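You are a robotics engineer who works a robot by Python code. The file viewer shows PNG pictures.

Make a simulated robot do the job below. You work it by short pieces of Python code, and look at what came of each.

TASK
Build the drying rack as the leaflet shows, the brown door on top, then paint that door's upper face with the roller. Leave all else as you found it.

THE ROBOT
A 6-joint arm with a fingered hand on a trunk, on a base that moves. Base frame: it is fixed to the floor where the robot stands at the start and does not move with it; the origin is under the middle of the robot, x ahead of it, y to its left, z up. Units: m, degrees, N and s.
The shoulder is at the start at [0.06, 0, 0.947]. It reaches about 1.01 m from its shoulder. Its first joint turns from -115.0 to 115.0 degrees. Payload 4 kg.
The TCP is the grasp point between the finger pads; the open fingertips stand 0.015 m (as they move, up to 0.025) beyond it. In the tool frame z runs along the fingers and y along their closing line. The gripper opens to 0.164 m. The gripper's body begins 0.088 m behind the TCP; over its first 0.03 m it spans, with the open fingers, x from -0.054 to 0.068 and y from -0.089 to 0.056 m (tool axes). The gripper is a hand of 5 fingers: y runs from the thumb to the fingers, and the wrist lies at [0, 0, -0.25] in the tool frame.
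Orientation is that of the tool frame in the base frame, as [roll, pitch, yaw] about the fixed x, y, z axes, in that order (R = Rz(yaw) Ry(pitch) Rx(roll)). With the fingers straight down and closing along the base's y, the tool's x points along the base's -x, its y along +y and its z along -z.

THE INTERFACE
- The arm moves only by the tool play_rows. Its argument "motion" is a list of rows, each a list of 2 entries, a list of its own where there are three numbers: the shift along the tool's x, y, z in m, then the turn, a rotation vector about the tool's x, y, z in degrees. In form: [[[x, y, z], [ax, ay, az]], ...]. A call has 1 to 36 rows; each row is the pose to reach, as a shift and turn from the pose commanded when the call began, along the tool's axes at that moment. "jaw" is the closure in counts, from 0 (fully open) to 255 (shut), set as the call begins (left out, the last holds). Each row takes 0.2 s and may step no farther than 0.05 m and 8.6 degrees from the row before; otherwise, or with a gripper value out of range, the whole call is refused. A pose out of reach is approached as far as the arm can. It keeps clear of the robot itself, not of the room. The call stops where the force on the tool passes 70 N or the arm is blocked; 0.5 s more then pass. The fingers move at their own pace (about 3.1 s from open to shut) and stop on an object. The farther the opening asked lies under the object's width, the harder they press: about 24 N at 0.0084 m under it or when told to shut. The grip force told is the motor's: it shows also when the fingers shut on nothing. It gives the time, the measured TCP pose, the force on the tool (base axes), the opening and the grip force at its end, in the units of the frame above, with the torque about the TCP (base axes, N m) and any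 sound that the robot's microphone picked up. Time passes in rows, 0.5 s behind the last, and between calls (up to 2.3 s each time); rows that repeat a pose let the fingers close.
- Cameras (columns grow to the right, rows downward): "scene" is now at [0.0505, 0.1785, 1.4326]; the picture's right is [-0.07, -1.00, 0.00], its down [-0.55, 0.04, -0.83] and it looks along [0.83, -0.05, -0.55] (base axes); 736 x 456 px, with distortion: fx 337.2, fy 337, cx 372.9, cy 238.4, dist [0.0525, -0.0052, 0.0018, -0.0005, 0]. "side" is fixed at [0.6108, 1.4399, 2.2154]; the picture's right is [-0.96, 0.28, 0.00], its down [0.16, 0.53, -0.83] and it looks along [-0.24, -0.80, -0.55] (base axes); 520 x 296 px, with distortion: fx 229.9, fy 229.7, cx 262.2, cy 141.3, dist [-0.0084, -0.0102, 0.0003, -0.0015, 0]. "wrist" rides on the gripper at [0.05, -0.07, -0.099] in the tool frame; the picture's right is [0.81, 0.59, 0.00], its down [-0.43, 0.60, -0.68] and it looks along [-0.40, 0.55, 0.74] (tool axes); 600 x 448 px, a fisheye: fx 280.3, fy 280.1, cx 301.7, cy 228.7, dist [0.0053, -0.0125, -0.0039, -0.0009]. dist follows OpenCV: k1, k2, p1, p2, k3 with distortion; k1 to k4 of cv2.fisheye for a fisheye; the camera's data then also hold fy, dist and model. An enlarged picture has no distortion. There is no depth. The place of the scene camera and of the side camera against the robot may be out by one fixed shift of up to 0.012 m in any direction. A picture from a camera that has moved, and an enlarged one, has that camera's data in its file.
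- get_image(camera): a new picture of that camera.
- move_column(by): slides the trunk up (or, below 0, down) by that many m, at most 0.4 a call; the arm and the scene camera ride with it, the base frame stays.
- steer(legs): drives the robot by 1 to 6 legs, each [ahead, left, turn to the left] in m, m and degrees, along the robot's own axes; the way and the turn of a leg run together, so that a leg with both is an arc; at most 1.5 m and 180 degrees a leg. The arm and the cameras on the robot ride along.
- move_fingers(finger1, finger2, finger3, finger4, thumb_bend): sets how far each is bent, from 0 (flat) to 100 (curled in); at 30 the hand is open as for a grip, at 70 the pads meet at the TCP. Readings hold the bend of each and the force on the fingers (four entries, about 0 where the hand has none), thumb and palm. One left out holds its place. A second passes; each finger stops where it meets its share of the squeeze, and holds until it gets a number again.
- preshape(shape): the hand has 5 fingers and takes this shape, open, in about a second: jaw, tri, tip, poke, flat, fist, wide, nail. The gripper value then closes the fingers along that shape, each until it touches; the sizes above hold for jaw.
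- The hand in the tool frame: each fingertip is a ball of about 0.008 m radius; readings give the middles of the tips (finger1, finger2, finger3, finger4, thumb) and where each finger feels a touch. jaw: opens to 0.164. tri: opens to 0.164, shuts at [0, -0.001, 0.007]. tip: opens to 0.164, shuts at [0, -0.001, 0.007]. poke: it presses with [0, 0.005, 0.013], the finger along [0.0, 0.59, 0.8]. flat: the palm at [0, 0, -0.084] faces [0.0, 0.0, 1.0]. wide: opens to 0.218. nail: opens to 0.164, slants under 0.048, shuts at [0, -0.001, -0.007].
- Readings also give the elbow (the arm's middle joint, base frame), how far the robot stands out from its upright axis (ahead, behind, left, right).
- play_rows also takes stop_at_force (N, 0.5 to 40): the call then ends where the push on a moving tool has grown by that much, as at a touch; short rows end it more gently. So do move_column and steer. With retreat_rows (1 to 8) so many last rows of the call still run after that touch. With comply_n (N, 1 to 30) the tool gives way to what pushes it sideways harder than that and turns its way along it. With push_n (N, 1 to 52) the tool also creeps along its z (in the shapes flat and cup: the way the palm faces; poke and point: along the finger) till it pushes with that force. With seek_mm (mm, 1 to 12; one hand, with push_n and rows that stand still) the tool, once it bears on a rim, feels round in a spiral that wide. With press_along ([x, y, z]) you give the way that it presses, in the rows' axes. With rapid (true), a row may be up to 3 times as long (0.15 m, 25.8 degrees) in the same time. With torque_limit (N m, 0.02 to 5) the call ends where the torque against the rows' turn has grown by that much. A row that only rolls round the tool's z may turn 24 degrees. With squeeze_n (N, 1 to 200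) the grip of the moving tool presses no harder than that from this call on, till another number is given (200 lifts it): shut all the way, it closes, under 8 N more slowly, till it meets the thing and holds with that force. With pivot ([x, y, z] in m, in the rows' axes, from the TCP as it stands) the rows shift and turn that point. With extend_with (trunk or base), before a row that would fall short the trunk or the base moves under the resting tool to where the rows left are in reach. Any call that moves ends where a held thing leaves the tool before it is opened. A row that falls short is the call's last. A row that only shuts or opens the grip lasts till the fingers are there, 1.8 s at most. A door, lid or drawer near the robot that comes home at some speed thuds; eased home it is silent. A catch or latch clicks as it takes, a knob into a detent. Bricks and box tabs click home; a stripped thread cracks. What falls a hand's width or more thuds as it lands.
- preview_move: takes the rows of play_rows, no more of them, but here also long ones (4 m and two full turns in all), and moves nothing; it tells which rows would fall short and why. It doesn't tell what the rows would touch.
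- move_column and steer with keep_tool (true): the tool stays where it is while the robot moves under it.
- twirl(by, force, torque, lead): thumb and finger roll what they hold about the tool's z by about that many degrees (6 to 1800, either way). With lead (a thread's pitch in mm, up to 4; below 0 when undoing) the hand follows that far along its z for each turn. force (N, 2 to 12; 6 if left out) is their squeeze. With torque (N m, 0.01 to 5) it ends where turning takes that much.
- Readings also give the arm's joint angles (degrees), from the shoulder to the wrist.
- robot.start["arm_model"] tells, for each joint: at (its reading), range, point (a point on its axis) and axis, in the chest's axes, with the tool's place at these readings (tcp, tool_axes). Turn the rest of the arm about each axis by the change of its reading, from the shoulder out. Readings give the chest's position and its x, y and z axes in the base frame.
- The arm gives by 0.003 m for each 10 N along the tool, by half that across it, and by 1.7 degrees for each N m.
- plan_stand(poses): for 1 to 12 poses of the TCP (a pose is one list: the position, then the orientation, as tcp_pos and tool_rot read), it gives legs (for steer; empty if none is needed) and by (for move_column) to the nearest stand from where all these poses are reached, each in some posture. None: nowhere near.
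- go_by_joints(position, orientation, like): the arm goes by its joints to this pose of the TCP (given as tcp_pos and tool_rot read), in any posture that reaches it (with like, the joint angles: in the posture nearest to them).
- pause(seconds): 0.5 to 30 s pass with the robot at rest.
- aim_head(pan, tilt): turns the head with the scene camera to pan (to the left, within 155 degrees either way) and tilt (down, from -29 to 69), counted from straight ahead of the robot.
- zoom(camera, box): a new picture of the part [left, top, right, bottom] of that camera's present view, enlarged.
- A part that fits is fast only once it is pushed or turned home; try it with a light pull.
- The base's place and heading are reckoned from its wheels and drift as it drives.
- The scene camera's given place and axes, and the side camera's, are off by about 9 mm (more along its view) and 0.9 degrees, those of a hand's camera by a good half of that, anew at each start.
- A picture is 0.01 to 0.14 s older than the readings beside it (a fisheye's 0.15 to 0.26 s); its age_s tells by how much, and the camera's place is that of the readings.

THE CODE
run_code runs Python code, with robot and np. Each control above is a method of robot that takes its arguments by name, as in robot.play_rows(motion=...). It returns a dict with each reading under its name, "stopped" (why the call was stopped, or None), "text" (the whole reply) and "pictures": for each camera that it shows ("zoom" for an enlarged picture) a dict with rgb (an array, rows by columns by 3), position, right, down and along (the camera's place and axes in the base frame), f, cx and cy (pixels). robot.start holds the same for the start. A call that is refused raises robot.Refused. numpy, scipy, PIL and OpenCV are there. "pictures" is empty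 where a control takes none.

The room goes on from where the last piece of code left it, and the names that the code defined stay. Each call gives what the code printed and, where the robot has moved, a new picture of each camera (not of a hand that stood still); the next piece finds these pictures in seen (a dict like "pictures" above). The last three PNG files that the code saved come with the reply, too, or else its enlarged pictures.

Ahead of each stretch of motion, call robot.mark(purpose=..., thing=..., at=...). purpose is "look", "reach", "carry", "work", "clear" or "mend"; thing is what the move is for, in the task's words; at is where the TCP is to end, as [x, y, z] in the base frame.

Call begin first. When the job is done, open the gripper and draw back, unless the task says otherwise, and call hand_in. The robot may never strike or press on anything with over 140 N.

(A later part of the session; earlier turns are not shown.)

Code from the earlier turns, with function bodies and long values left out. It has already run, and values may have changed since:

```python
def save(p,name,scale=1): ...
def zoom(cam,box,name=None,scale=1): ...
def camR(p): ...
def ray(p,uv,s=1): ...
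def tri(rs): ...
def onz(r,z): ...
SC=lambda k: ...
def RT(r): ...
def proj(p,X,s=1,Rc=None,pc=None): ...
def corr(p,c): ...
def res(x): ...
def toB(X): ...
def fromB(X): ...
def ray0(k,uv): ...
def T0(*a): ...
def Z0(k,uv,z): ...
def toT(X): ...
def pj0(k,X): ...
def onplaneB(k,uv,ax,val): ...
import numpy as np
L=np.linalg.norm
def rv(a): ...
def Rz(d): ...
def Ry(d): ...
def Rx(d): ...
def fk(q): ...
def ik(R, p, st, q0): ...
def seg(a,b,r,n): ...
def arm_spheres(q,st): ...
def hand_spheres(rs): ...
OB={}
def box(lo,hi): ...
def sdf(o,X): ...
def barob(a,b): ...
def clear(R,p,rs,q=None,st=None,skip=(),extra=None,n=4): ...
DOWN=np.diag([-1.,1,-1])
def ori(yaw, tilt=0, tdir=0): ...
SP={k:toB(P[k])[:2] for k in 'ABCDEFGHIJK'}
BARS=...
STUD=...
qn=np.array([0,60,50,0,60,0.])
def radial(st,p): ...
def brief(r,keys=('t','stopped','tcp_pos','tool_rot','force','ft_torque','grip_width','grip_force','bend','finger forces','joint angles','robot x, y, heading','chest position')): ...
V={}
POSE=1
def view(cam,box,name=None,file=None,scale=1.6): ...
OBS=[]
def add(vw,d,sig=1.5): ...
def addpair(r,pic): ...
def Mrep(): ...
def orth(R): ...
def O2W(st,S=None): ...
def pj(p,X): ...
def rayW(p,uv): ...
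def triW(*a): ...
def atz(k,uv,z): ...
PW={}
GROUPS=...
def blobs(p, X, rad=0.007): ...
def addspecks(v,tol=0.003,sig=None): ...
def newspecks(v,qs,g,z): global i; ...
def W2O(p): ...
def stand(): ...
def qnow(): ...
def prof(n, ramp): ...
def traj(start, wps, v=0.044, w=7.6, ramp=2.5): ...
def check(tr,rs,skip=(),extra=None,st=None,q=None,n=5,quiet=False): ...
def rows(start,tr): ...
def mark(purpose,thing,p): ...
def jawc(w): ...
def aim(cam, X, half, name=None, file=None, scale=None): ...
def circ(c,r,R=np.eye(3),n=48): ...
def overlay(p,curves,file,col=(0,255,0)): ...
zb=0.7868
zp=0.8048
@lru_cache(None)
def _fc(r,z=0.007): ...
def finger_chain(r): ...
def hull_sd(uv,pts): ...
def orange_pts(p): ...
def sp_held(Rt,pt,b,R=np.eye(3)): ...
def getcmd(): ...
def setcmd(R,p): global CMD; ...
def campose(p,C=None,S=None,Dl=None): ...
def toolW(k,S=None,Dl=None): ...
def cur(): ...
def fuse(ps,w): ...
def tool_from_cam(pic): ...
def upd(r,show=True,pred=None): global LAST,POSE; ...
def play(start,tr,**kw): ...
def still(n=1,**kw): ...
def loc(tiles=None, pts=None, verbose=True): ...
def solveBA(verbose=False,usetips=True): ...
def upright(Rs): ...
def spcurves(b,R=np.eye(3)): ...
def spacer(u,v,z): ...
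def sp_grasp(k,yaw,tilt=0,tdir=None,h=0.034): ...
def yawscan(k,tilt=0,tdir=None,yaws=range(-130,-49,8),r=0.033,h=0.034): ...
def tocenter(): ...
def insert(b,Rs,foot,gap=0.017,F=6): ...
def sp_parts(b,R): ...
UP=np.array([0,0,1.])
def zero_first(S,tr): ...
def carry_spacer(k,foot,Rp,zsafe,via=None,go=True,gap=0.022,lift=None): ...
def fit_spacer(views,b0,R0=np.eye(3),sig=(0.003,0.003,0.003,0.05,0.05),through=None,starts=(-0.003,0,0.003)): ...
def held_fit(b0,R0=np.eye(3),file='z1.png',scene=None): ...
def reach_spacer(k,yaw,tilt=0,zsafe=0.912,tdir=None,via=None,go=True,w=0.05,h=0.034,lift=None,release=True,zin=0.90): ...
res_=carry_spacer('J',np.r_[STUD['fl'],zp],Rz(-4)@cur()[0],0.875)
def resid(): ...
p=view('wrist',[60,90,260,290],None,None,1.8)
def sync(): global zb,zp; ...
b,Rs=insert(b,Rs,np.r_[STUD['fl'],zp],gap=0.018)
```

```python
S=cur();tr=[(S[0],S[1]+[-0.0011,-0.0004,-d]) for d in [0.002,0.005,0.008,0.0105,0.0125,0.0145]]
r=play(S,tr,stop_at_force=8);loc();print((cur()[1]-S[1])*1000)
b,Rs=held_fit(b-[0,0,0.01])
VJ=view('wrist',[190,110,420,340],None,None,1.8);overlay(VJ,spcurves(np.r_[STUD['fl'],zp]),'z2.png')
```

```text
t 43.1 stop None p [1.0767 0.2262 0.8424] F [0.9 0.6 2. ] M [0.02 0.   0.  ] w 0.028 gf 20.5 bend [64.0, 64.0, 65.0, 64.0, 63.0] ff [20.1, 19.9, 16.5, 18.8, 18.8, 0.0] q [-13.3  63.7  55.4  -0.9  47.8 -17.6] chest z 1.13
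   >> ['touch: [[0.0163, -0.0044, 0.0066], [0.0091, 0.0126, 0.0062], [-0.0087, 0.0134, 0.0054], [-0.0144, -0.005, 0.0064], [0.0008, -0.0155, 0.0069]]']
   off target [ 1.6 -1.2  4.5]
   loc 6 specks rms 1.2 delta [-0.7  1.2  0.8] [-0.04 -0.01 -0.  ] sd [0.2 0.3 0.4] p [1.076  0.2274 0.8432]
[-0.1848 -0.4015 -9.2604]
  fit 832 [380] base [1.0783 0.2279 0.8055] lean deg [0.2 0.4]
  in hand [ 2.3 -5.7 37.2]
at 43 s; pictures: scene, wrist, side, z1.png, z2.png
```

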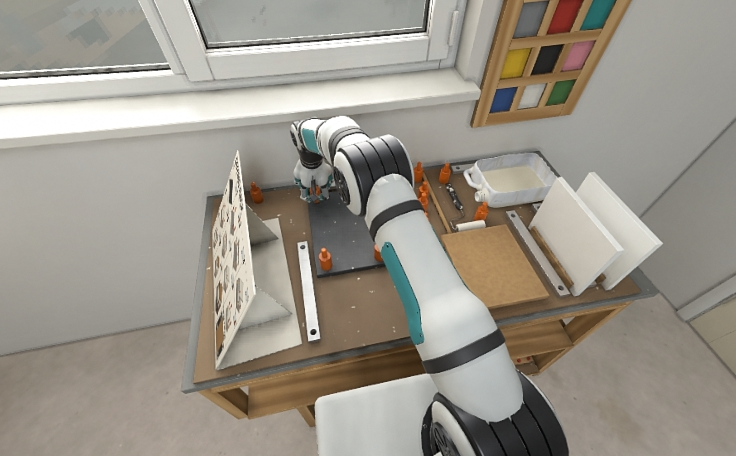

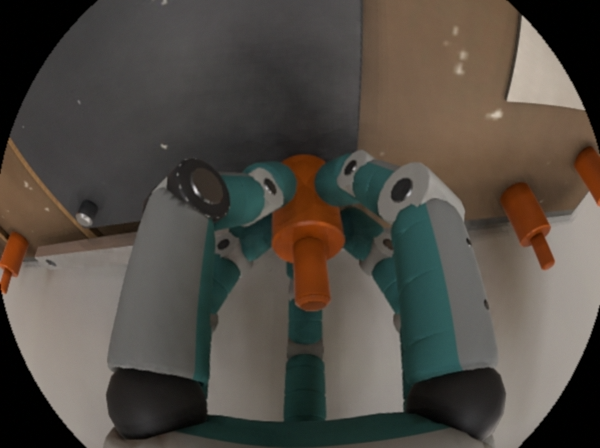

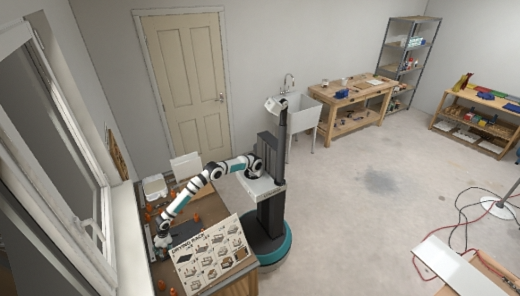

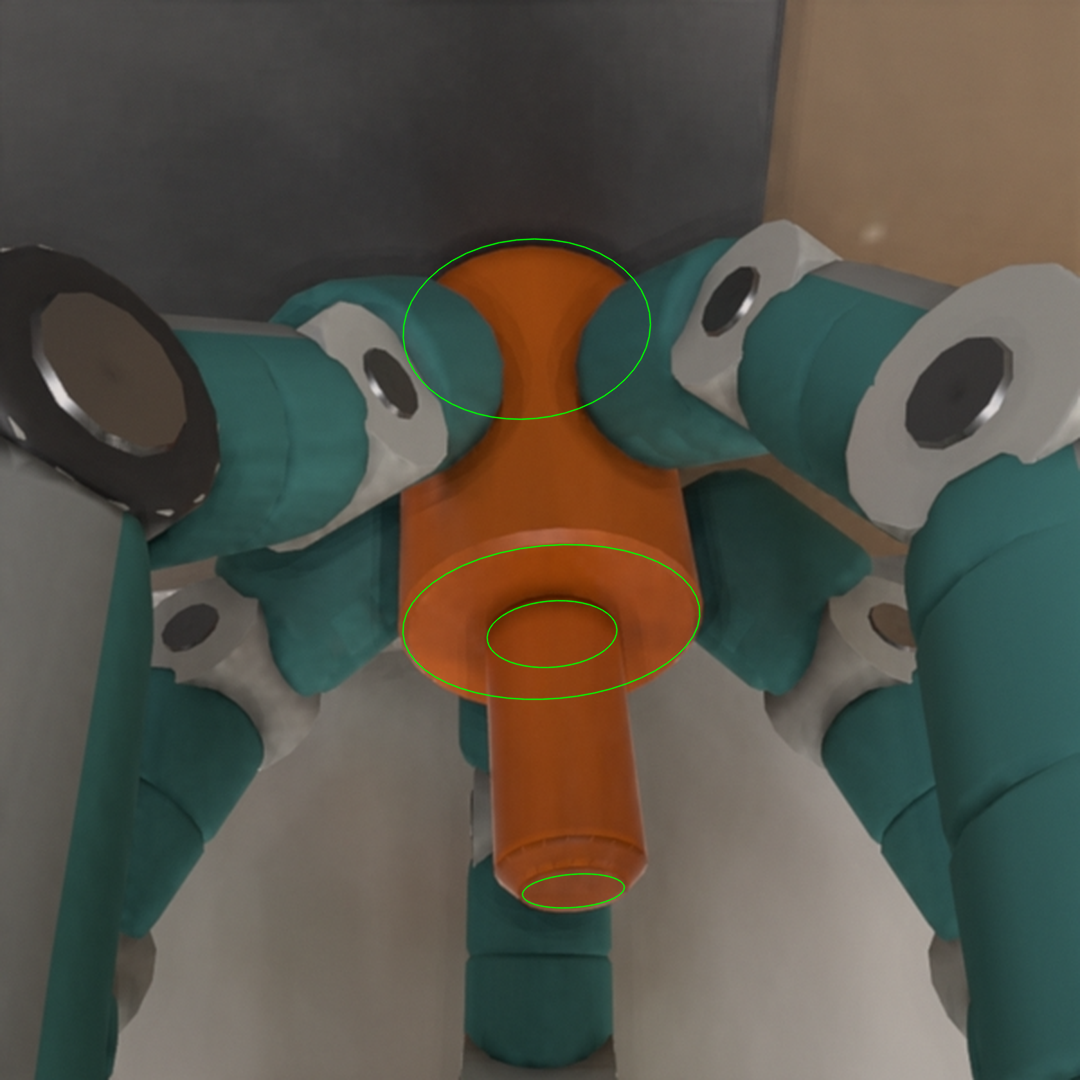

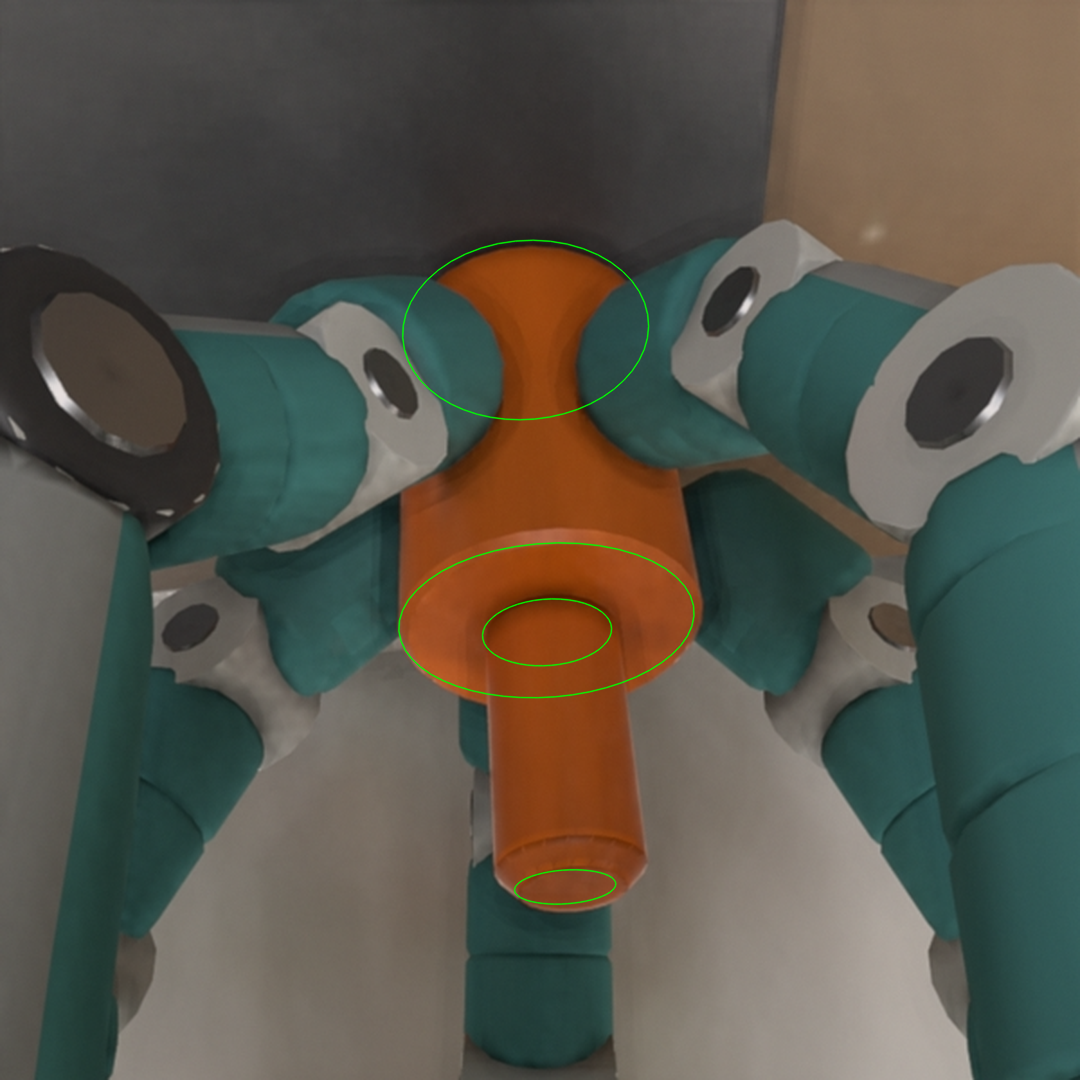

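```python
OB['fl1']=spacer(*STUD['fl'],zp)
reach_spacer('A',-72,14,zsafe=0.915)
```

```text
18 rows; ik err 0.0 qmin [-13.  56.  32.  -1.  48. -31.] qmax [ 13.  77.  61.  -0.  58. -17.] dq 5.0 
   [(0.0057, 'fl1', 't3', 1), (0.0073, 'A', 't3', 16), (0.0134, 'sill', 'body', 12), (0.0142, 'wall', 'f3', 17), (0.0158, 'B', 'f4', 17)]
t 48.6 stop None p [ 1.1219 -0.1229  0.8265] F [-0.3  0.4  0.3] M [-0.03 -0.04  0.  ] w 0.0511 gf 0.1 bend [58.0, 58.0, 58.0, 58.0, 58.0] ff [0.0, 0.0, 0.0, 0.1, 0.0, 0.0] q [ 12.5  77.3  32.2  -0.2  56.4 -30.5] chest z 1.1293
   read-pred [-0.4 -0.4 -0.4] [-0.1   0.18 -0.01]
   off target [ 0.3 -0.4 -0.7]
   loc 3 specks rms 0.36 delta [ 0.   0.2 -0.2] [-0.03  0.02 -0.06] sd [0.2 0.3 0.2] p [ 1.1219 -0.1227  0.8263]
   off grasp [ 0.8 -1.  -1.4]
at 49 s; pictures: scene, wrist, side, z1.png
```

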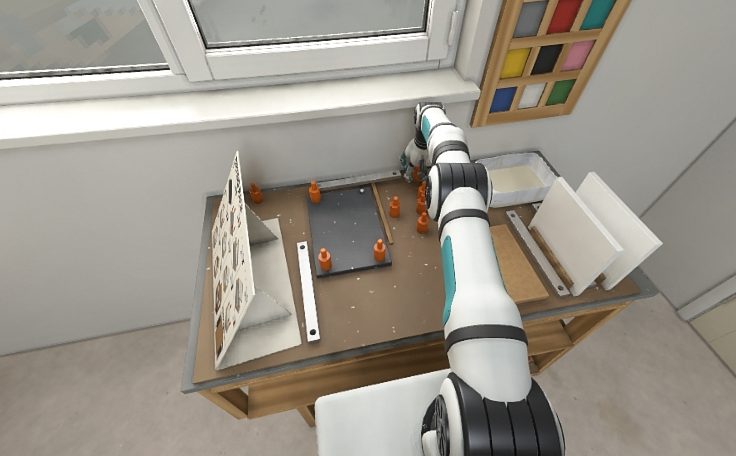

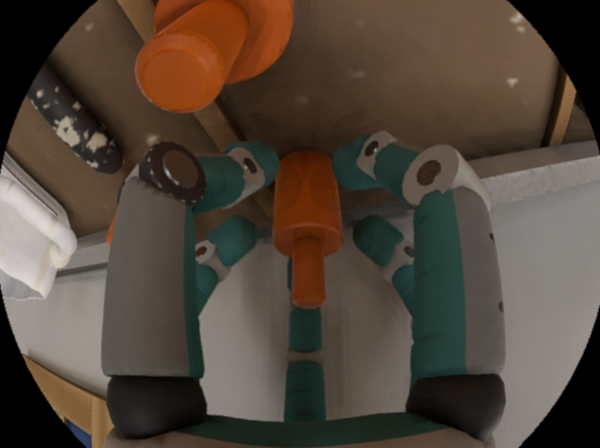

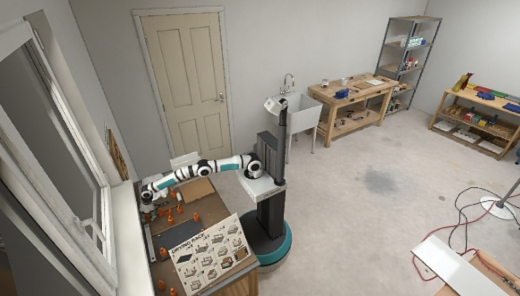

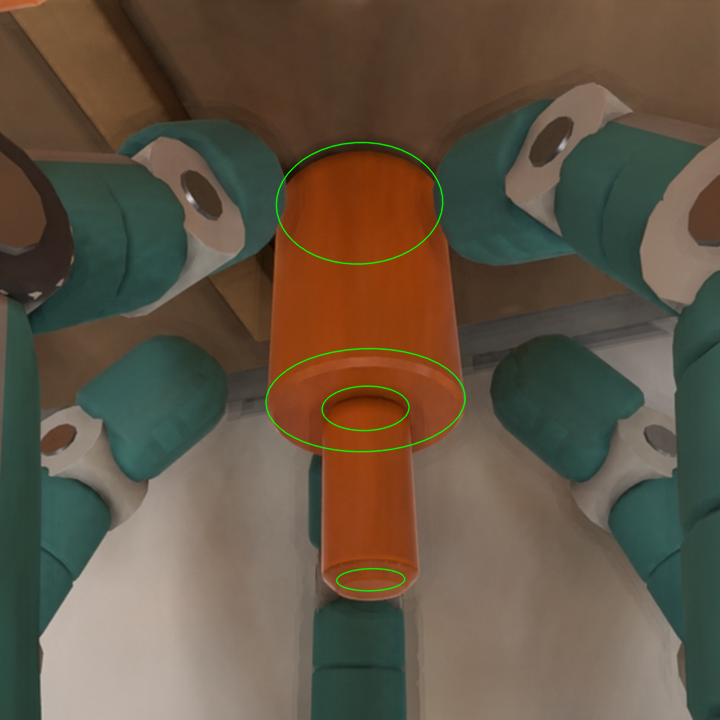

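```python
view('wrist',[0,130,230,360],'wA_tray','z2.png',1.8)
ob=OB.pop('stud_fr')
b,Rs=carry_spacer('A',np.r_[STUD['fr'],zp],Rz(10)@cur()[0],0.88,lift=cur()[1]+[-0.008,0.005,0.055])
resid()
```

```text
8 rows; ik err 0.0 qmin [ -2.  57.  38.  -2.  45. -30.] qmax [ 12.  72.  64.  -0.  56. -25.] dq 6.0 
   [(0.024, 'plate', 'held', 7), (0.0253, 'wall', 'f3', 0), (0.0258, 'sill', 'body', 0), (0.0276, 'D', 'f5', 0), (0.034, 'b2', 'held', 2)]
t 52.4 stop None p [1.0781 0.0782 0.8659] F [ 0.2  0.6 -0.3] M [0.01 0.01 0.01] w 0.0264 gf 14.2 bend [64.0, 63.0, 63.0, 65.0, 64.0] ff [11.3, 12.9, 12.7, 10.4, 13.2, 0.1] q [ -2.3  57.5  63.8  -1.5  44.8 -24.6] chest z 1.131
   read-pred [ 1.   1.5 -1.2] [ 0.17  0.1  -0.27]
   >> ['touch: [[0.0151, -0.0053, 0.0064], [0.0095, 0.0146, 0.0061], [-0.01, 0.0133, 0.0046], [-0.0137, -0.004, 0.005], [0.0006, -0.0134, 0.0068]]']
   off target [ 0.2  0.4 -0.5]
   loc 4 specks rms 0.73 delta [-1.5  1.9 -1.8] [ 0.03  0.02 -0.07] sd [0.2 0.2 0.3] p [1.0766 0.0801 0.8642]
  fit 732 [362] base [1.0829 0.0809 0.8241] lean deg [-1.5 -0.2]
  in hand [ 2.7 -2.5 40.4]
w16_0 k34 [1.087  0.1449 0.805 ] [-0.3 -0.2]
w16_0 k35 [1.0455 0.1598 0.805 ] [-0.1  0.1]
w16_0 k42 [1.005  0.1245 0.8049] [ 0.2 -0.1]
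w16_1 k47 [ 1.0543 -0.0056  0.787 ] [1.5 0.6]
w16_2 k34 [1.087  0.1449 0.805 ] [-1.  -0.9]
w16_2 k42 [1.005  0.1245 0.8049] [-0.1 -0.6]
w16_3 k34 [1.087  0.1449 0.805 ] [0.1 0.4]
w16_3 k35 [1.0455 0.1598 0.805 ] [0.4 0.6]
w16_3 k47 [ 1.0543 -0.0056  0.787 ] [-0.2 -0.7]
at 52 s; pictures: scene, wrist, side, z2.png, z1.png
```

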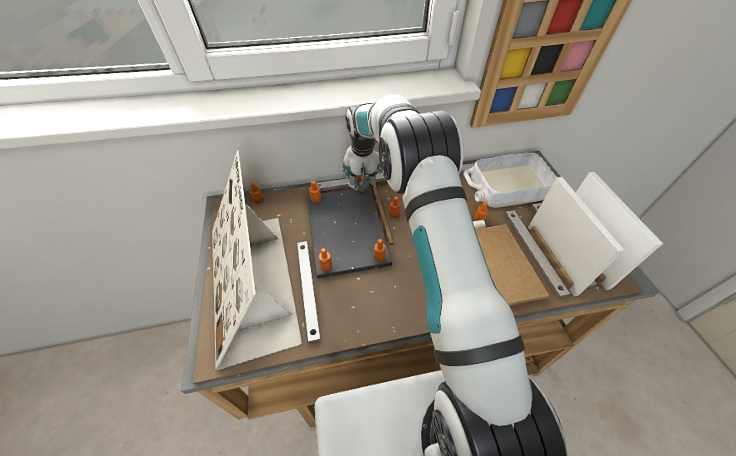

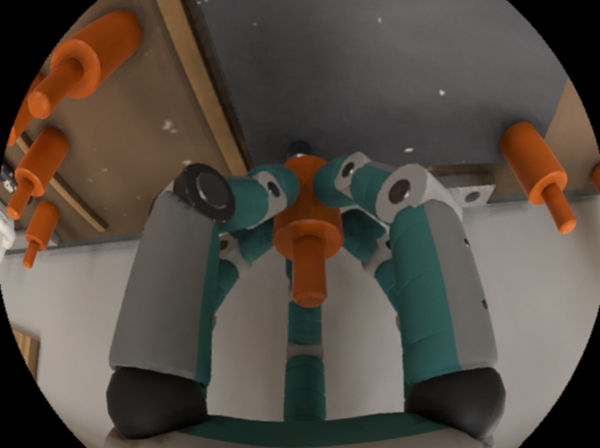

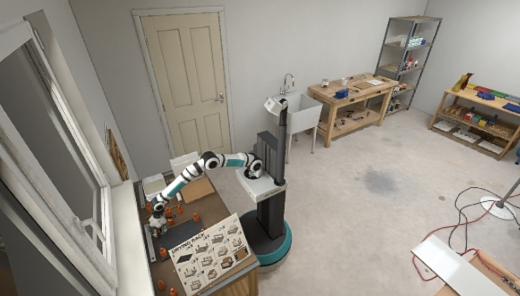

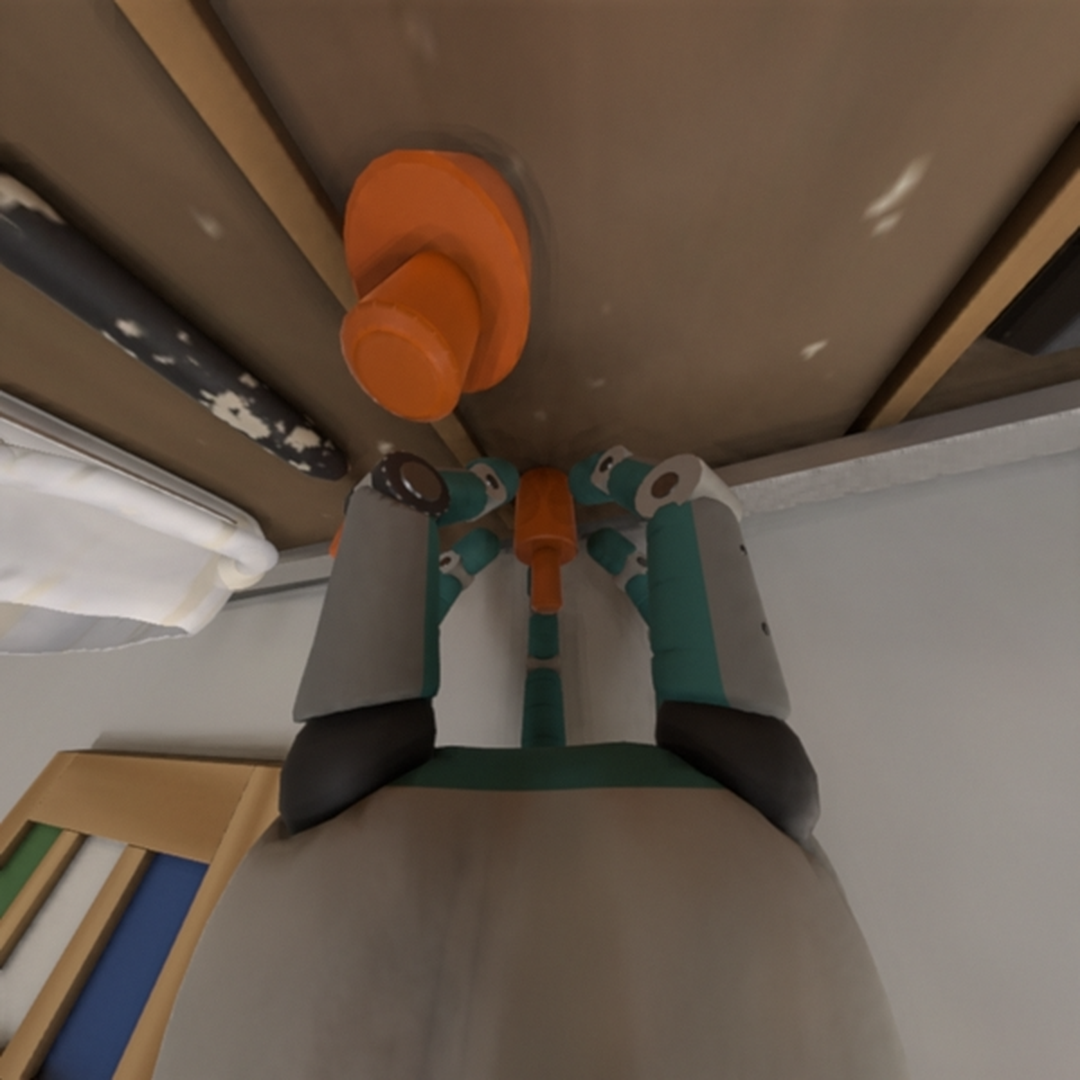

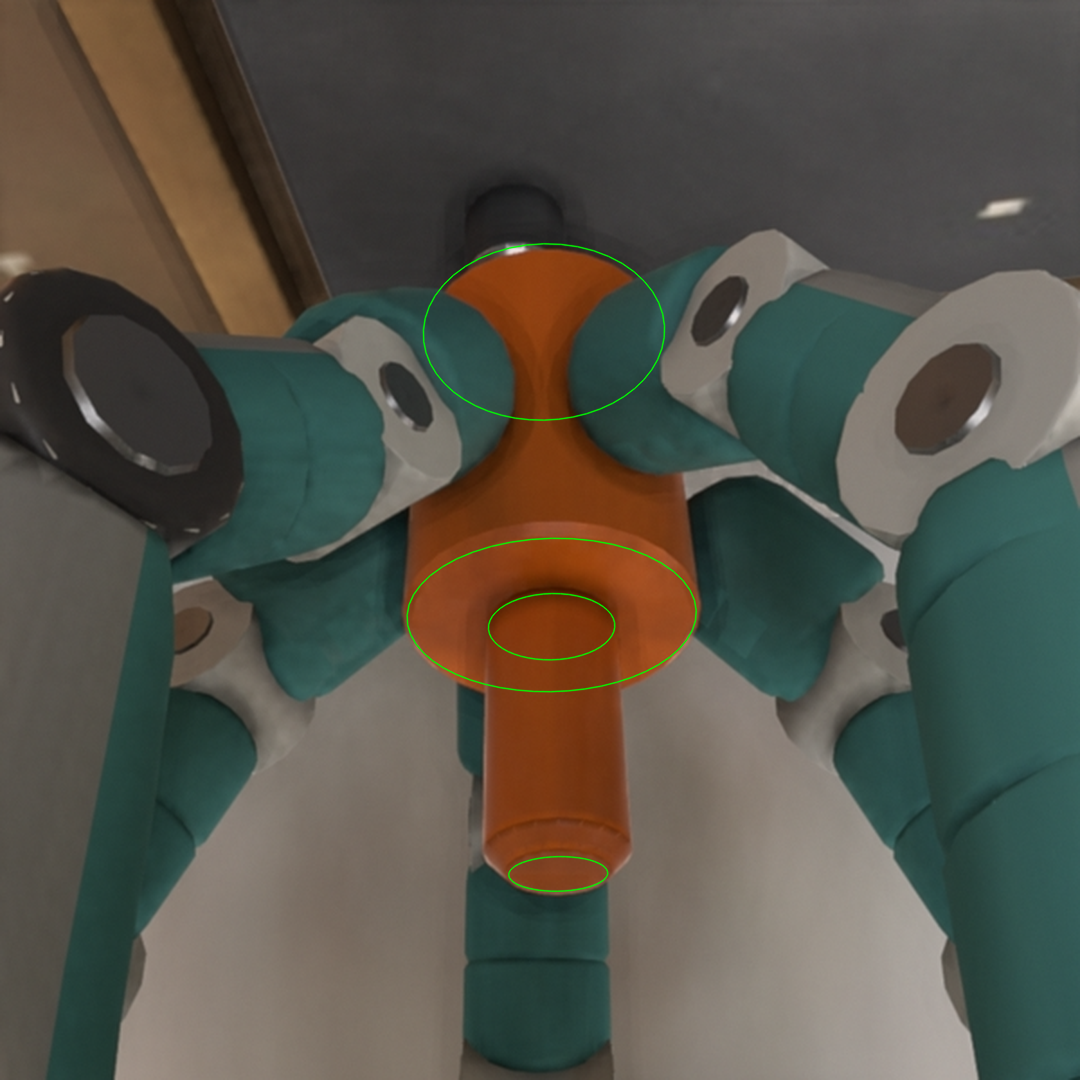

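```python
b,Rs=insert(b,Rs,np.r_[STUD['fr']-[0.0008,0],zp],gap=0.018,F=8)
```

```text
t 54.8 stop None p [1.075  0.0752 0.8451] F [-0.   3.9  3.7] M [0.12 0.06 0.04] w 0.0267 gf 19.4 bend [65.0, 63.0, 63.0, 65.0, 64.0] ff [17.2, 20.8, 19.5, 15.7, 19.8, 0.0] q [ -2.1  59.6  62.9  -1.6  44.7 -24.8] chest z 1.1309
   >> ['touch: [[0.0152, -0.004, 0.0059], [0.0088, 0.015, 0.0061], [-0.0099, 0.0135, 0.0051], [-0.0143, -0.0034, 0.0048], [-0.0003, -0.0141, 0.006]]']
   off target [ 1.5 -1.9  3.9]
   loc 4 specks rms 1.74 delta [-1.2  1.  -0.4] [ 0.04 -0.01  0.03] sd [0.2 0.2 0.3] p [1.0739 0.0762 0.8447]
   above seat mm [ 0.3 -0.9 -0.5]
  fit 767 [365] base [1.0789 0.0778 0.8051] lean deg [ 0.9 -1.9]
  in hand [ 3.6 -2.4 39.7]
at 55 s; pictures: scene, wrist, side, z2.png
```

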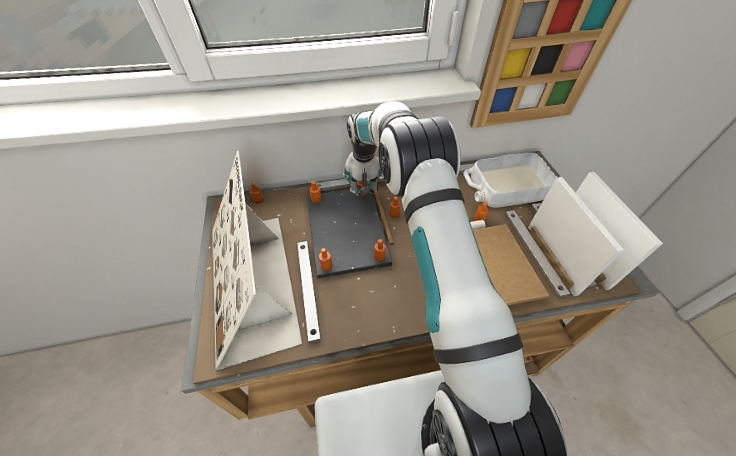

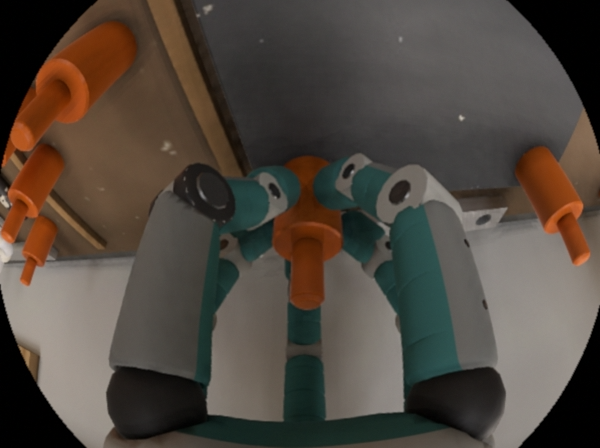

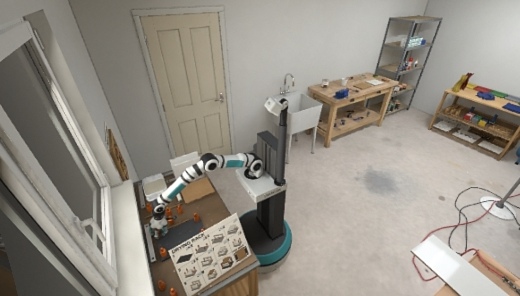

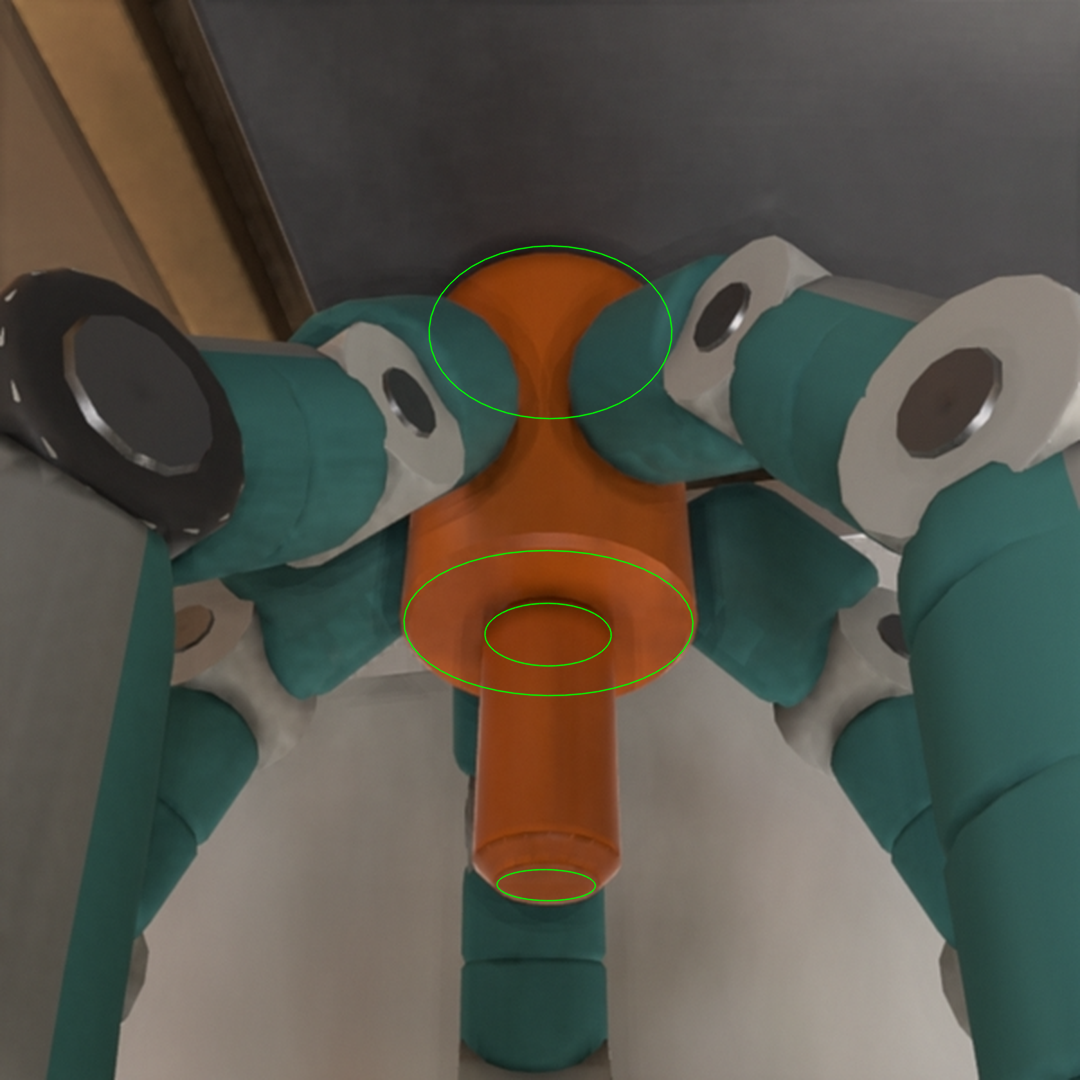

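```python
OB['fr1']=spacer(*STUD['fr'],zp)
solveBA(usetips=False);sync()
BARS['b0']=(PW['b0_near'],PW['b0_far']);BARS['b2']=(PW['barback_r'],PW['barback_l']);BARS['b4']=(PW['bar1_near'],PW['bar1_far'])
dW=PW['bartray_l']-[1.1378,-0.2777,0.8]
for k in ['b3','b5','b6']: BARS[k]=tuple(np.array(a)+dW for a in BARS[k])
for k,v in BARS.items(): OB[k]=barob(*v);print(k,v)
def shiftob(o,d):
    if o[0]=='b': return ('b',o[1]+d,o[2],o[3])
    if o[0]=='u': return ('u',[shiftob(k,d) for k in o[1]])
print(dW,zb,zp)
for k in ['bench','wall','sill','sample','leaf','plate','stick1','stick2','tray','roller','brown','d1','d2','hold1','hold2']: OB[k]=shiftob(OB[k],np.array([0,0.0032,zb-0.7858]))
OB['plate']=box([0.795,0.047,zb],[1.105,0.2575,zp])
def gus(u,v0):
    return [('b',np.array([u-0.0+0.0,v0+0.012+0.018*j+ (0.16-0.018*j)/2-0.012,zb+0.015+0.03*j]),Rz(5.5),np.array([0.003,(0.16-0.018*j-0.012*j)/2,0.015])) for j in range(5)]
a=OB['leaf'][1];OB['leaf']=('u',a[:2]+[('b',np.array([u,v0+0.075,zb+0.02]),Rz(5.5),np.array([0.004,0.075,0.02])) for u,v0 in[(0.70,0.33),(0.951,0.355)]]+[('b',np.array([u,v0+0.065,zb+0.1]),Rz(5.5),np.array([0.004,0.055,0.1])) for u,v0 in[(0.70,0.33),(0.951,0.355)]])
TRI=lambda r:[0.118,r,r,0.118,r]
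R,p=cur()
for r_ in [0.04,0.06,0.09]: print(clear(R,p,[r_*1.31,r_,r_,r_*1.31,r_]))
def bar_grasp(k,s=0,flip=False,tilt=0,dz=0.0085):
    a,b=map(np.array,BARS[k]);x=(b-a)/L(b-a);c=(a+b)/2+x*s
    yaw=np.degrees(np.arctan2(x[1],x[0]))+(180 if flip else 0)
    R=Rz(yaw)@DOWN@Rx(tilt);return R,c+UP*(dz-0.014)-R@[0,-0.0023,0.007]
Rg,pg=bar_grasp('b0');print(pg,ik(Rg,pg,stand(),qn),clear(Rg,pg,TRI(0.036),n=6))
```

```text
scene [ 0.29 -0.07 -0.41] [11.2  0.7 -6.9 -6.2 -3.6 -8.2]
side [-0.25 -0.45 -0.22] [3.9 3.7 2.1]
wrist [-0.2  -0.54 -0.14] [-0.1 -4.9  3.4]
wrist sd [0.06 0.06 0.06] [0.66 2.18 1.9 ]
{0: (array([0., 0.]), np.float64(0.0)), 1: (array([2.9, 1.7]), np.float64(0.21))}
1 [ 0.1  0.5 -0.1] [-0.    0.02  0.02] | 2 [ 0.8  1.3 -1. ] [0.03 0.   0.07] | 4 [-0.4  0.3  0. ] [-0.01  0.07  0.04] | 5 [-0.2 -1.1 -0.4] [-0.05 -0.05 -0.07] | 7 [ 0.1 -0.4  0.2] [-0.06 -0.07 -0.06] | 8 [-0.1 -0.7  2.2] [-0.05  0.02 -0.06] | 9 [-0.4  1.2  3.1] [-0.03  0.03 -0.05] | 10 [ 0.2 -0.8 -0.1] [ 0.05 -0.03  0.05] | 11 [ 0.1  1.  -1. ] [0.03 0.02 0.02] | 12 [-0.8 -0.8 -0.4] [ 0.01 -0.05  0.15] | 13 [-1.1  0.4 -0.6] [ 0.07 -0.02 -0.02] | 14 [-0.7  1.3  1. ] [-0.04 -0.    0.01] | 15 [ 0.1  0.  -0.1] [-0.03  0.01 -0.06] | 16 [-1.4  1.8 -1.7] [ 0.03  0.02 -0.07] | 17 [-1.1  0.9 -0.4] [ 0.05 -0.01  0.02] | 
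studs 0.2592 0.1499
b0 (array([0.6394, 0.2804, 0.8008]), array([0.8985, 0.2861, 0.8008]))
b2 (array([ 1.1424, -0.0465,  0.8117]), array([1.146 , 0.2133, 0.8009]))
b3 (array([ 1.128 , -0.5329,  0.8008]), array([ 1.1383, -0.2733,  0.8008]))
b4 (array([ 0.6315, -0.3652,  0.8008]), array([ 0.8915, -0.3607,  0.8008]))
b5 (array([ 0.6439, -0.4473,  0.8008]), array([ 0.9044, -0.4545,  0.8008]))
b6 (array([ 0.6635, -0.5516,  0.8008]), array([ 0.9232, -0.5512,  0.8008]))
[0.0005 0.0044 0.0008] 0.7869200141913265 0.8049483833499641
[(0.011, 'fr1', 't3'), (0.016, 'plate', 't1'), (0.034, 'bench', 't1'), (0.0341, 'stick1', 't5')]
[(0.0115, 'plate', 't1'), (0.0267, 'stick1', 't5'), (0.0295, 'bench', 't1'), (0.0305, 'fr1', 't3')]
[(0.0123, 'plate', 't5'), (0.019, 'stick1', 't5'), (0.02, 'F', 't5'), (0.0223, 'wall', 't3')]
[0.7689 0.2856 0.8023] (array([-28.0449,  39.1415, 110.2994,   0.0385,  30.5955, -63.3333]), np.float64(2.8113907114641723e-10)) [(0.0001, 'bench', 't2'), (0.001, 'leaf', 't2'), (0.0011, 'plate', 't4'), (0.0086, 'b0', 't2'), (0.0198, 'nl1', 'f4'), (0.1281, 'nr1', 'f5')]
at 55 s; pictures: none, as the robot has not moved
```

```python
mark('clear','spacer',cur()[1])
S=cur();r=upd(robot.preshape(shape='tri'));loc();print(np.array(r['fingertips']))
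aim('scene',[0.95,0.15,0.85],0.3,None,'z1.png')
```

```text
t 55.7 stop None p [1.0745 0.075  0.8429] F [-0.2 -0.   0.4] M [-0.01  0.01  0.  ] w 0.1546 gf 0.0 bend [13.0, 34.0, 32.0, 11.0, 32.0] ff [0.1, 0.1, 0.0, 0.0, 0.1, 0.1] q [ -2.1  59.8  63.   -1.9  44.6 -24.6] chest z 1.1302
   loc 3 specks rms 0.5 delta [-1.3 -0.8 -1.1] [ 0.1  -0.01 -0.09] sd [0.2 0.2 0.2] p [1.0732 0.0741 0.8418]
[[ 0.1044 -0.0338 -0.004 ]
 [ 0.048   0.0663  0.0101]
 [-0.0509  0.0703  0.007 ]
 [-0.1081 -0.0353 -0.0073]
 [-0.0004 -0.0869  0.0095]]
at 56 s; pictures: scene, wrist, side, z1.png
```

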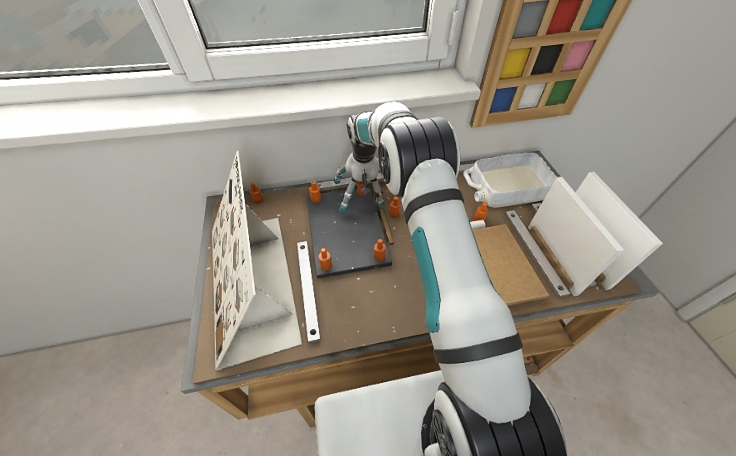

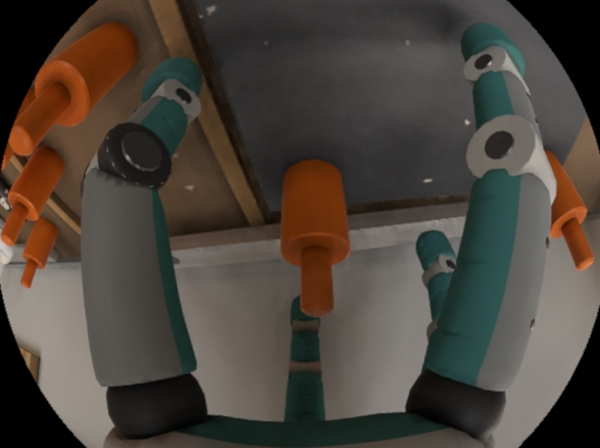

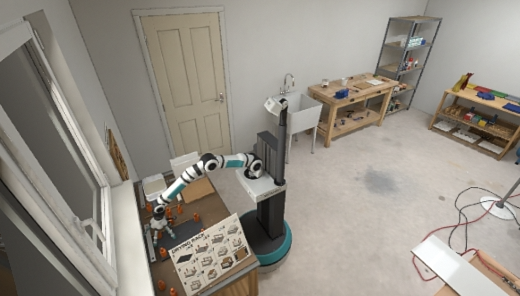

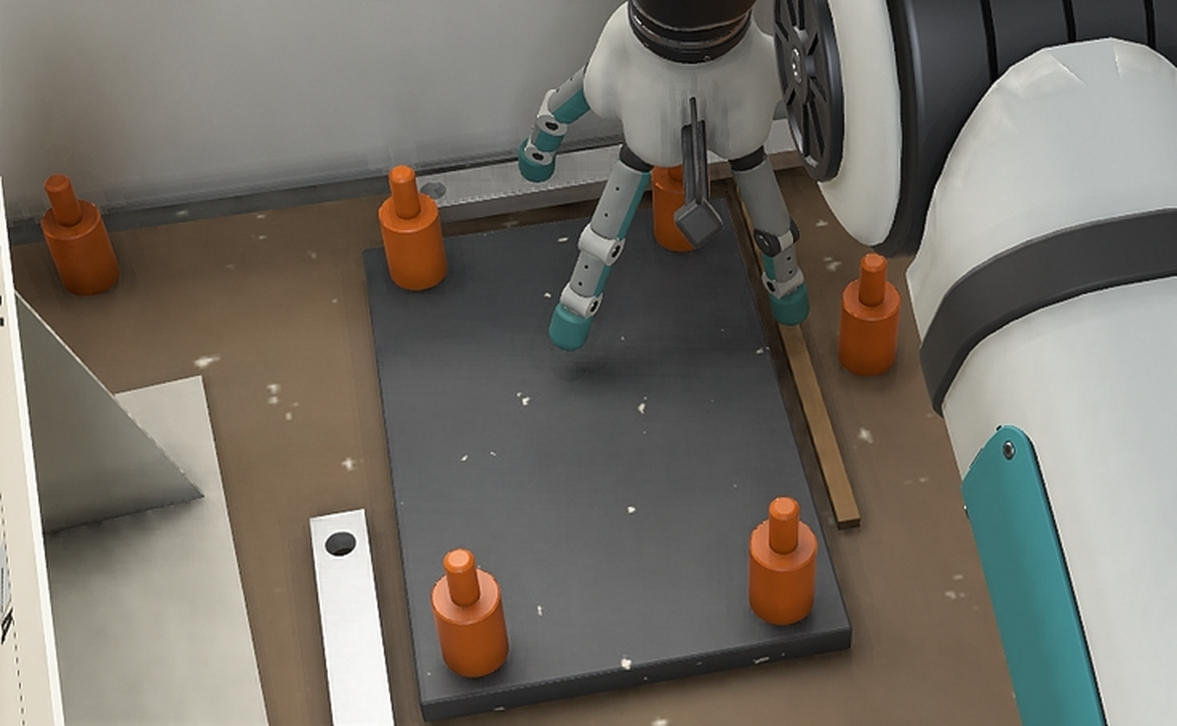

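```python
S=cur();Rg,pg=bar_grasp('b0');pg=pg-[0,0.0008,0]
tr=traj(S,[(None,S[1]+[-0.012,0,0.085],0.025),(Rg,np.r_[pg[:2]-[0,0.004],0.93],0.03),(Rg,pg+UP*0.018,0,0.03)])
e,bb,_=check(tr,lambda j:TRI(max(0.034,0.09-j*0.005)))
if e<0.5 and bb[0][0]>0.004:
    mark('reach','bar',pg)
    r=play(S,tr,jaw=jawc(0.052));loc();print(np.array(r['fingertips']));Rt,pt=cur();print(np.array(r['fingertips'])@Rt.T+pt,pt-pg)
    aim('scene',pg,0.25,None,'z1.png')
```

```text
19 rows; ik err 0.0 qmin [-28.  24.  64.  -2.  32. -64.] qmax [ -2.  59. 112.   0.  49. -25.] dq 7.0 
   [(0.0108, 'b0', 't3', 18), (0.0135, 'leaf', 'f2', 18), (0.0175, 'F', 't5', 0), (0.0176, 'plate', 't5', 0), (0.0181, 'bench', 't2', 18)]
t 60.0 stop None p [0.7691 0.2851 0.8221] F [0.5 0.4 0.1] M [-0.01  0.03  0.03] w 0.0528 gf 0.1 bend [0.0, 58.0, 57.0, 0.0, 57.0] ff [0.0, 0.1, 0.0, 0.0, 0.0, 0.1] q [-27.8  36.2 110.8   0.5  33.4 -64. ] chest z 1.1314
   read-pred [-1.6  0.1  2.4] [ 0.09  0.49 -0.08]
   off target [-0.7 -0.3  0.9]
   loc 8 specks rms 0.45 delta [-1.9 -0.9  3. ] [ 0.07  0.37 -0.03] sd [0.4 0.2 0.6] p [0.7671 0.2841 0.8251]
[[ 0.1131 -0.0368 -0.0107]
 [ 0.0201  0.0275  0.0059]
 [-0.02    0.0279  0.0062]
 [-0.1132 -0.0367 -0.0108]
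 [ 0.0002 -0.0347  0.0062]]
[[0.655  0.2448 0.8369]
 [0.7464 0.3112 0.8194]
 [0.7864 0.3125 0.8187]
 [0.8812 0.2499 0.8347]
 [0.7676 0.2494 0.8189]] [-0.0017 -0.0006  0.0228]
at 60 s; pictures: scene, wrist, side, z1.png
```

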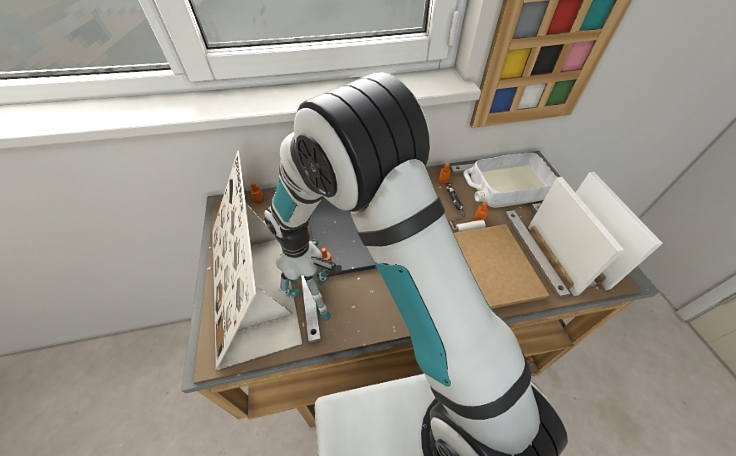

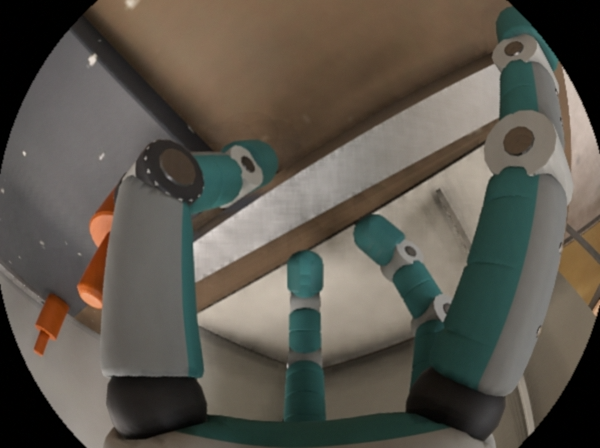

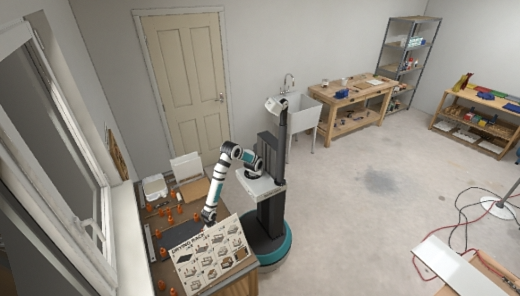

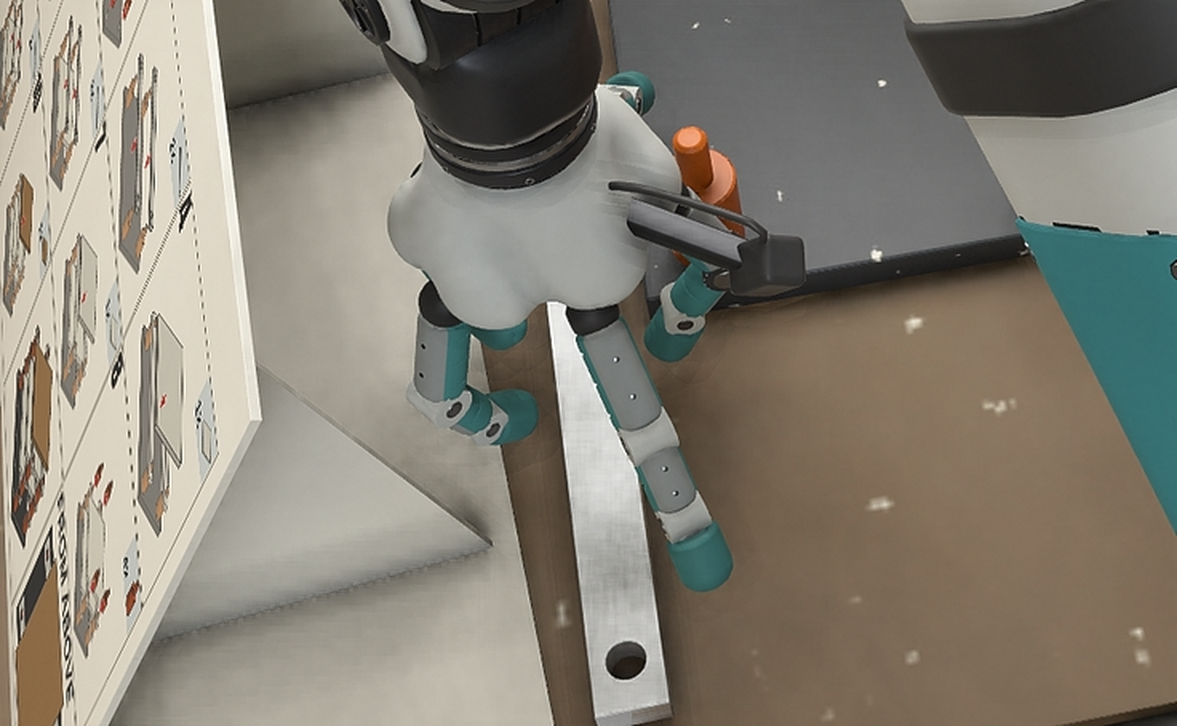

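```python
S=cur();Rn=Ry(-2)@Rg
tr=traj(S,[(Rn,pg+UP*0.004,0,0.005)],w=1.5,ramp=1)+[(Rn,pg+UP*d) for d in [0.002,0,-0.002,-0.004,-0.006]]
r=play(S,tr,stop_at_force=3);loc();Rt,pt=cur();print(np.array(r['fingertips'])@Rt.T+pt,pt-pg)
```

```text
t 61.9 stop stopped in row 7: the force on the tool changed by as much as was asked; the commanded pose now lies on the row's line, as far along as the tool got p [0.7705 0.2857 0.8041] F [-0.2  0.8  3. ] M [ 0.07  0.06 -0.01] w 0.0524 gf 0.0 bend [0.0, 58.0, 57.0, 0.0, 57.0] ff [0.0, 2.4, 0.1, 0.1, 0.0, 0.1] q [-28.2  37.8 111.7  -1.5  28.4 -61.8] chest z 1.1314
   >> ['touch: [-, [0.0224, 0.0232, 0.016], -, -, -]', "stopped in row 7: the force on the tool changed by as much as was asked; the commanded pose now lies on the row's line, as far along as the tool got"]
   off target [1.6 1.  7.8]
   loc 5 specks rms 0.31 delta [-0.6  0.4  1.4] [ 0.03  0.06 -0.01] sd [0.5 0.2 0.6] p [0.77   0.2861 0.8056]
[[0.6574 0.2466 0.812 ]
 [0.75   0.3131 0.7988]
 [0.7895 0.3145 0.8002]
 [0.8835 0.252  0.8203]
 [0.7708 0.2515 0.7992]] [0.0011 0.0014 0.0032]
at 62 s; pictures: scene, wrist, side, 194_zoom.png, 195_zoom.png, 196_zoom.png
```

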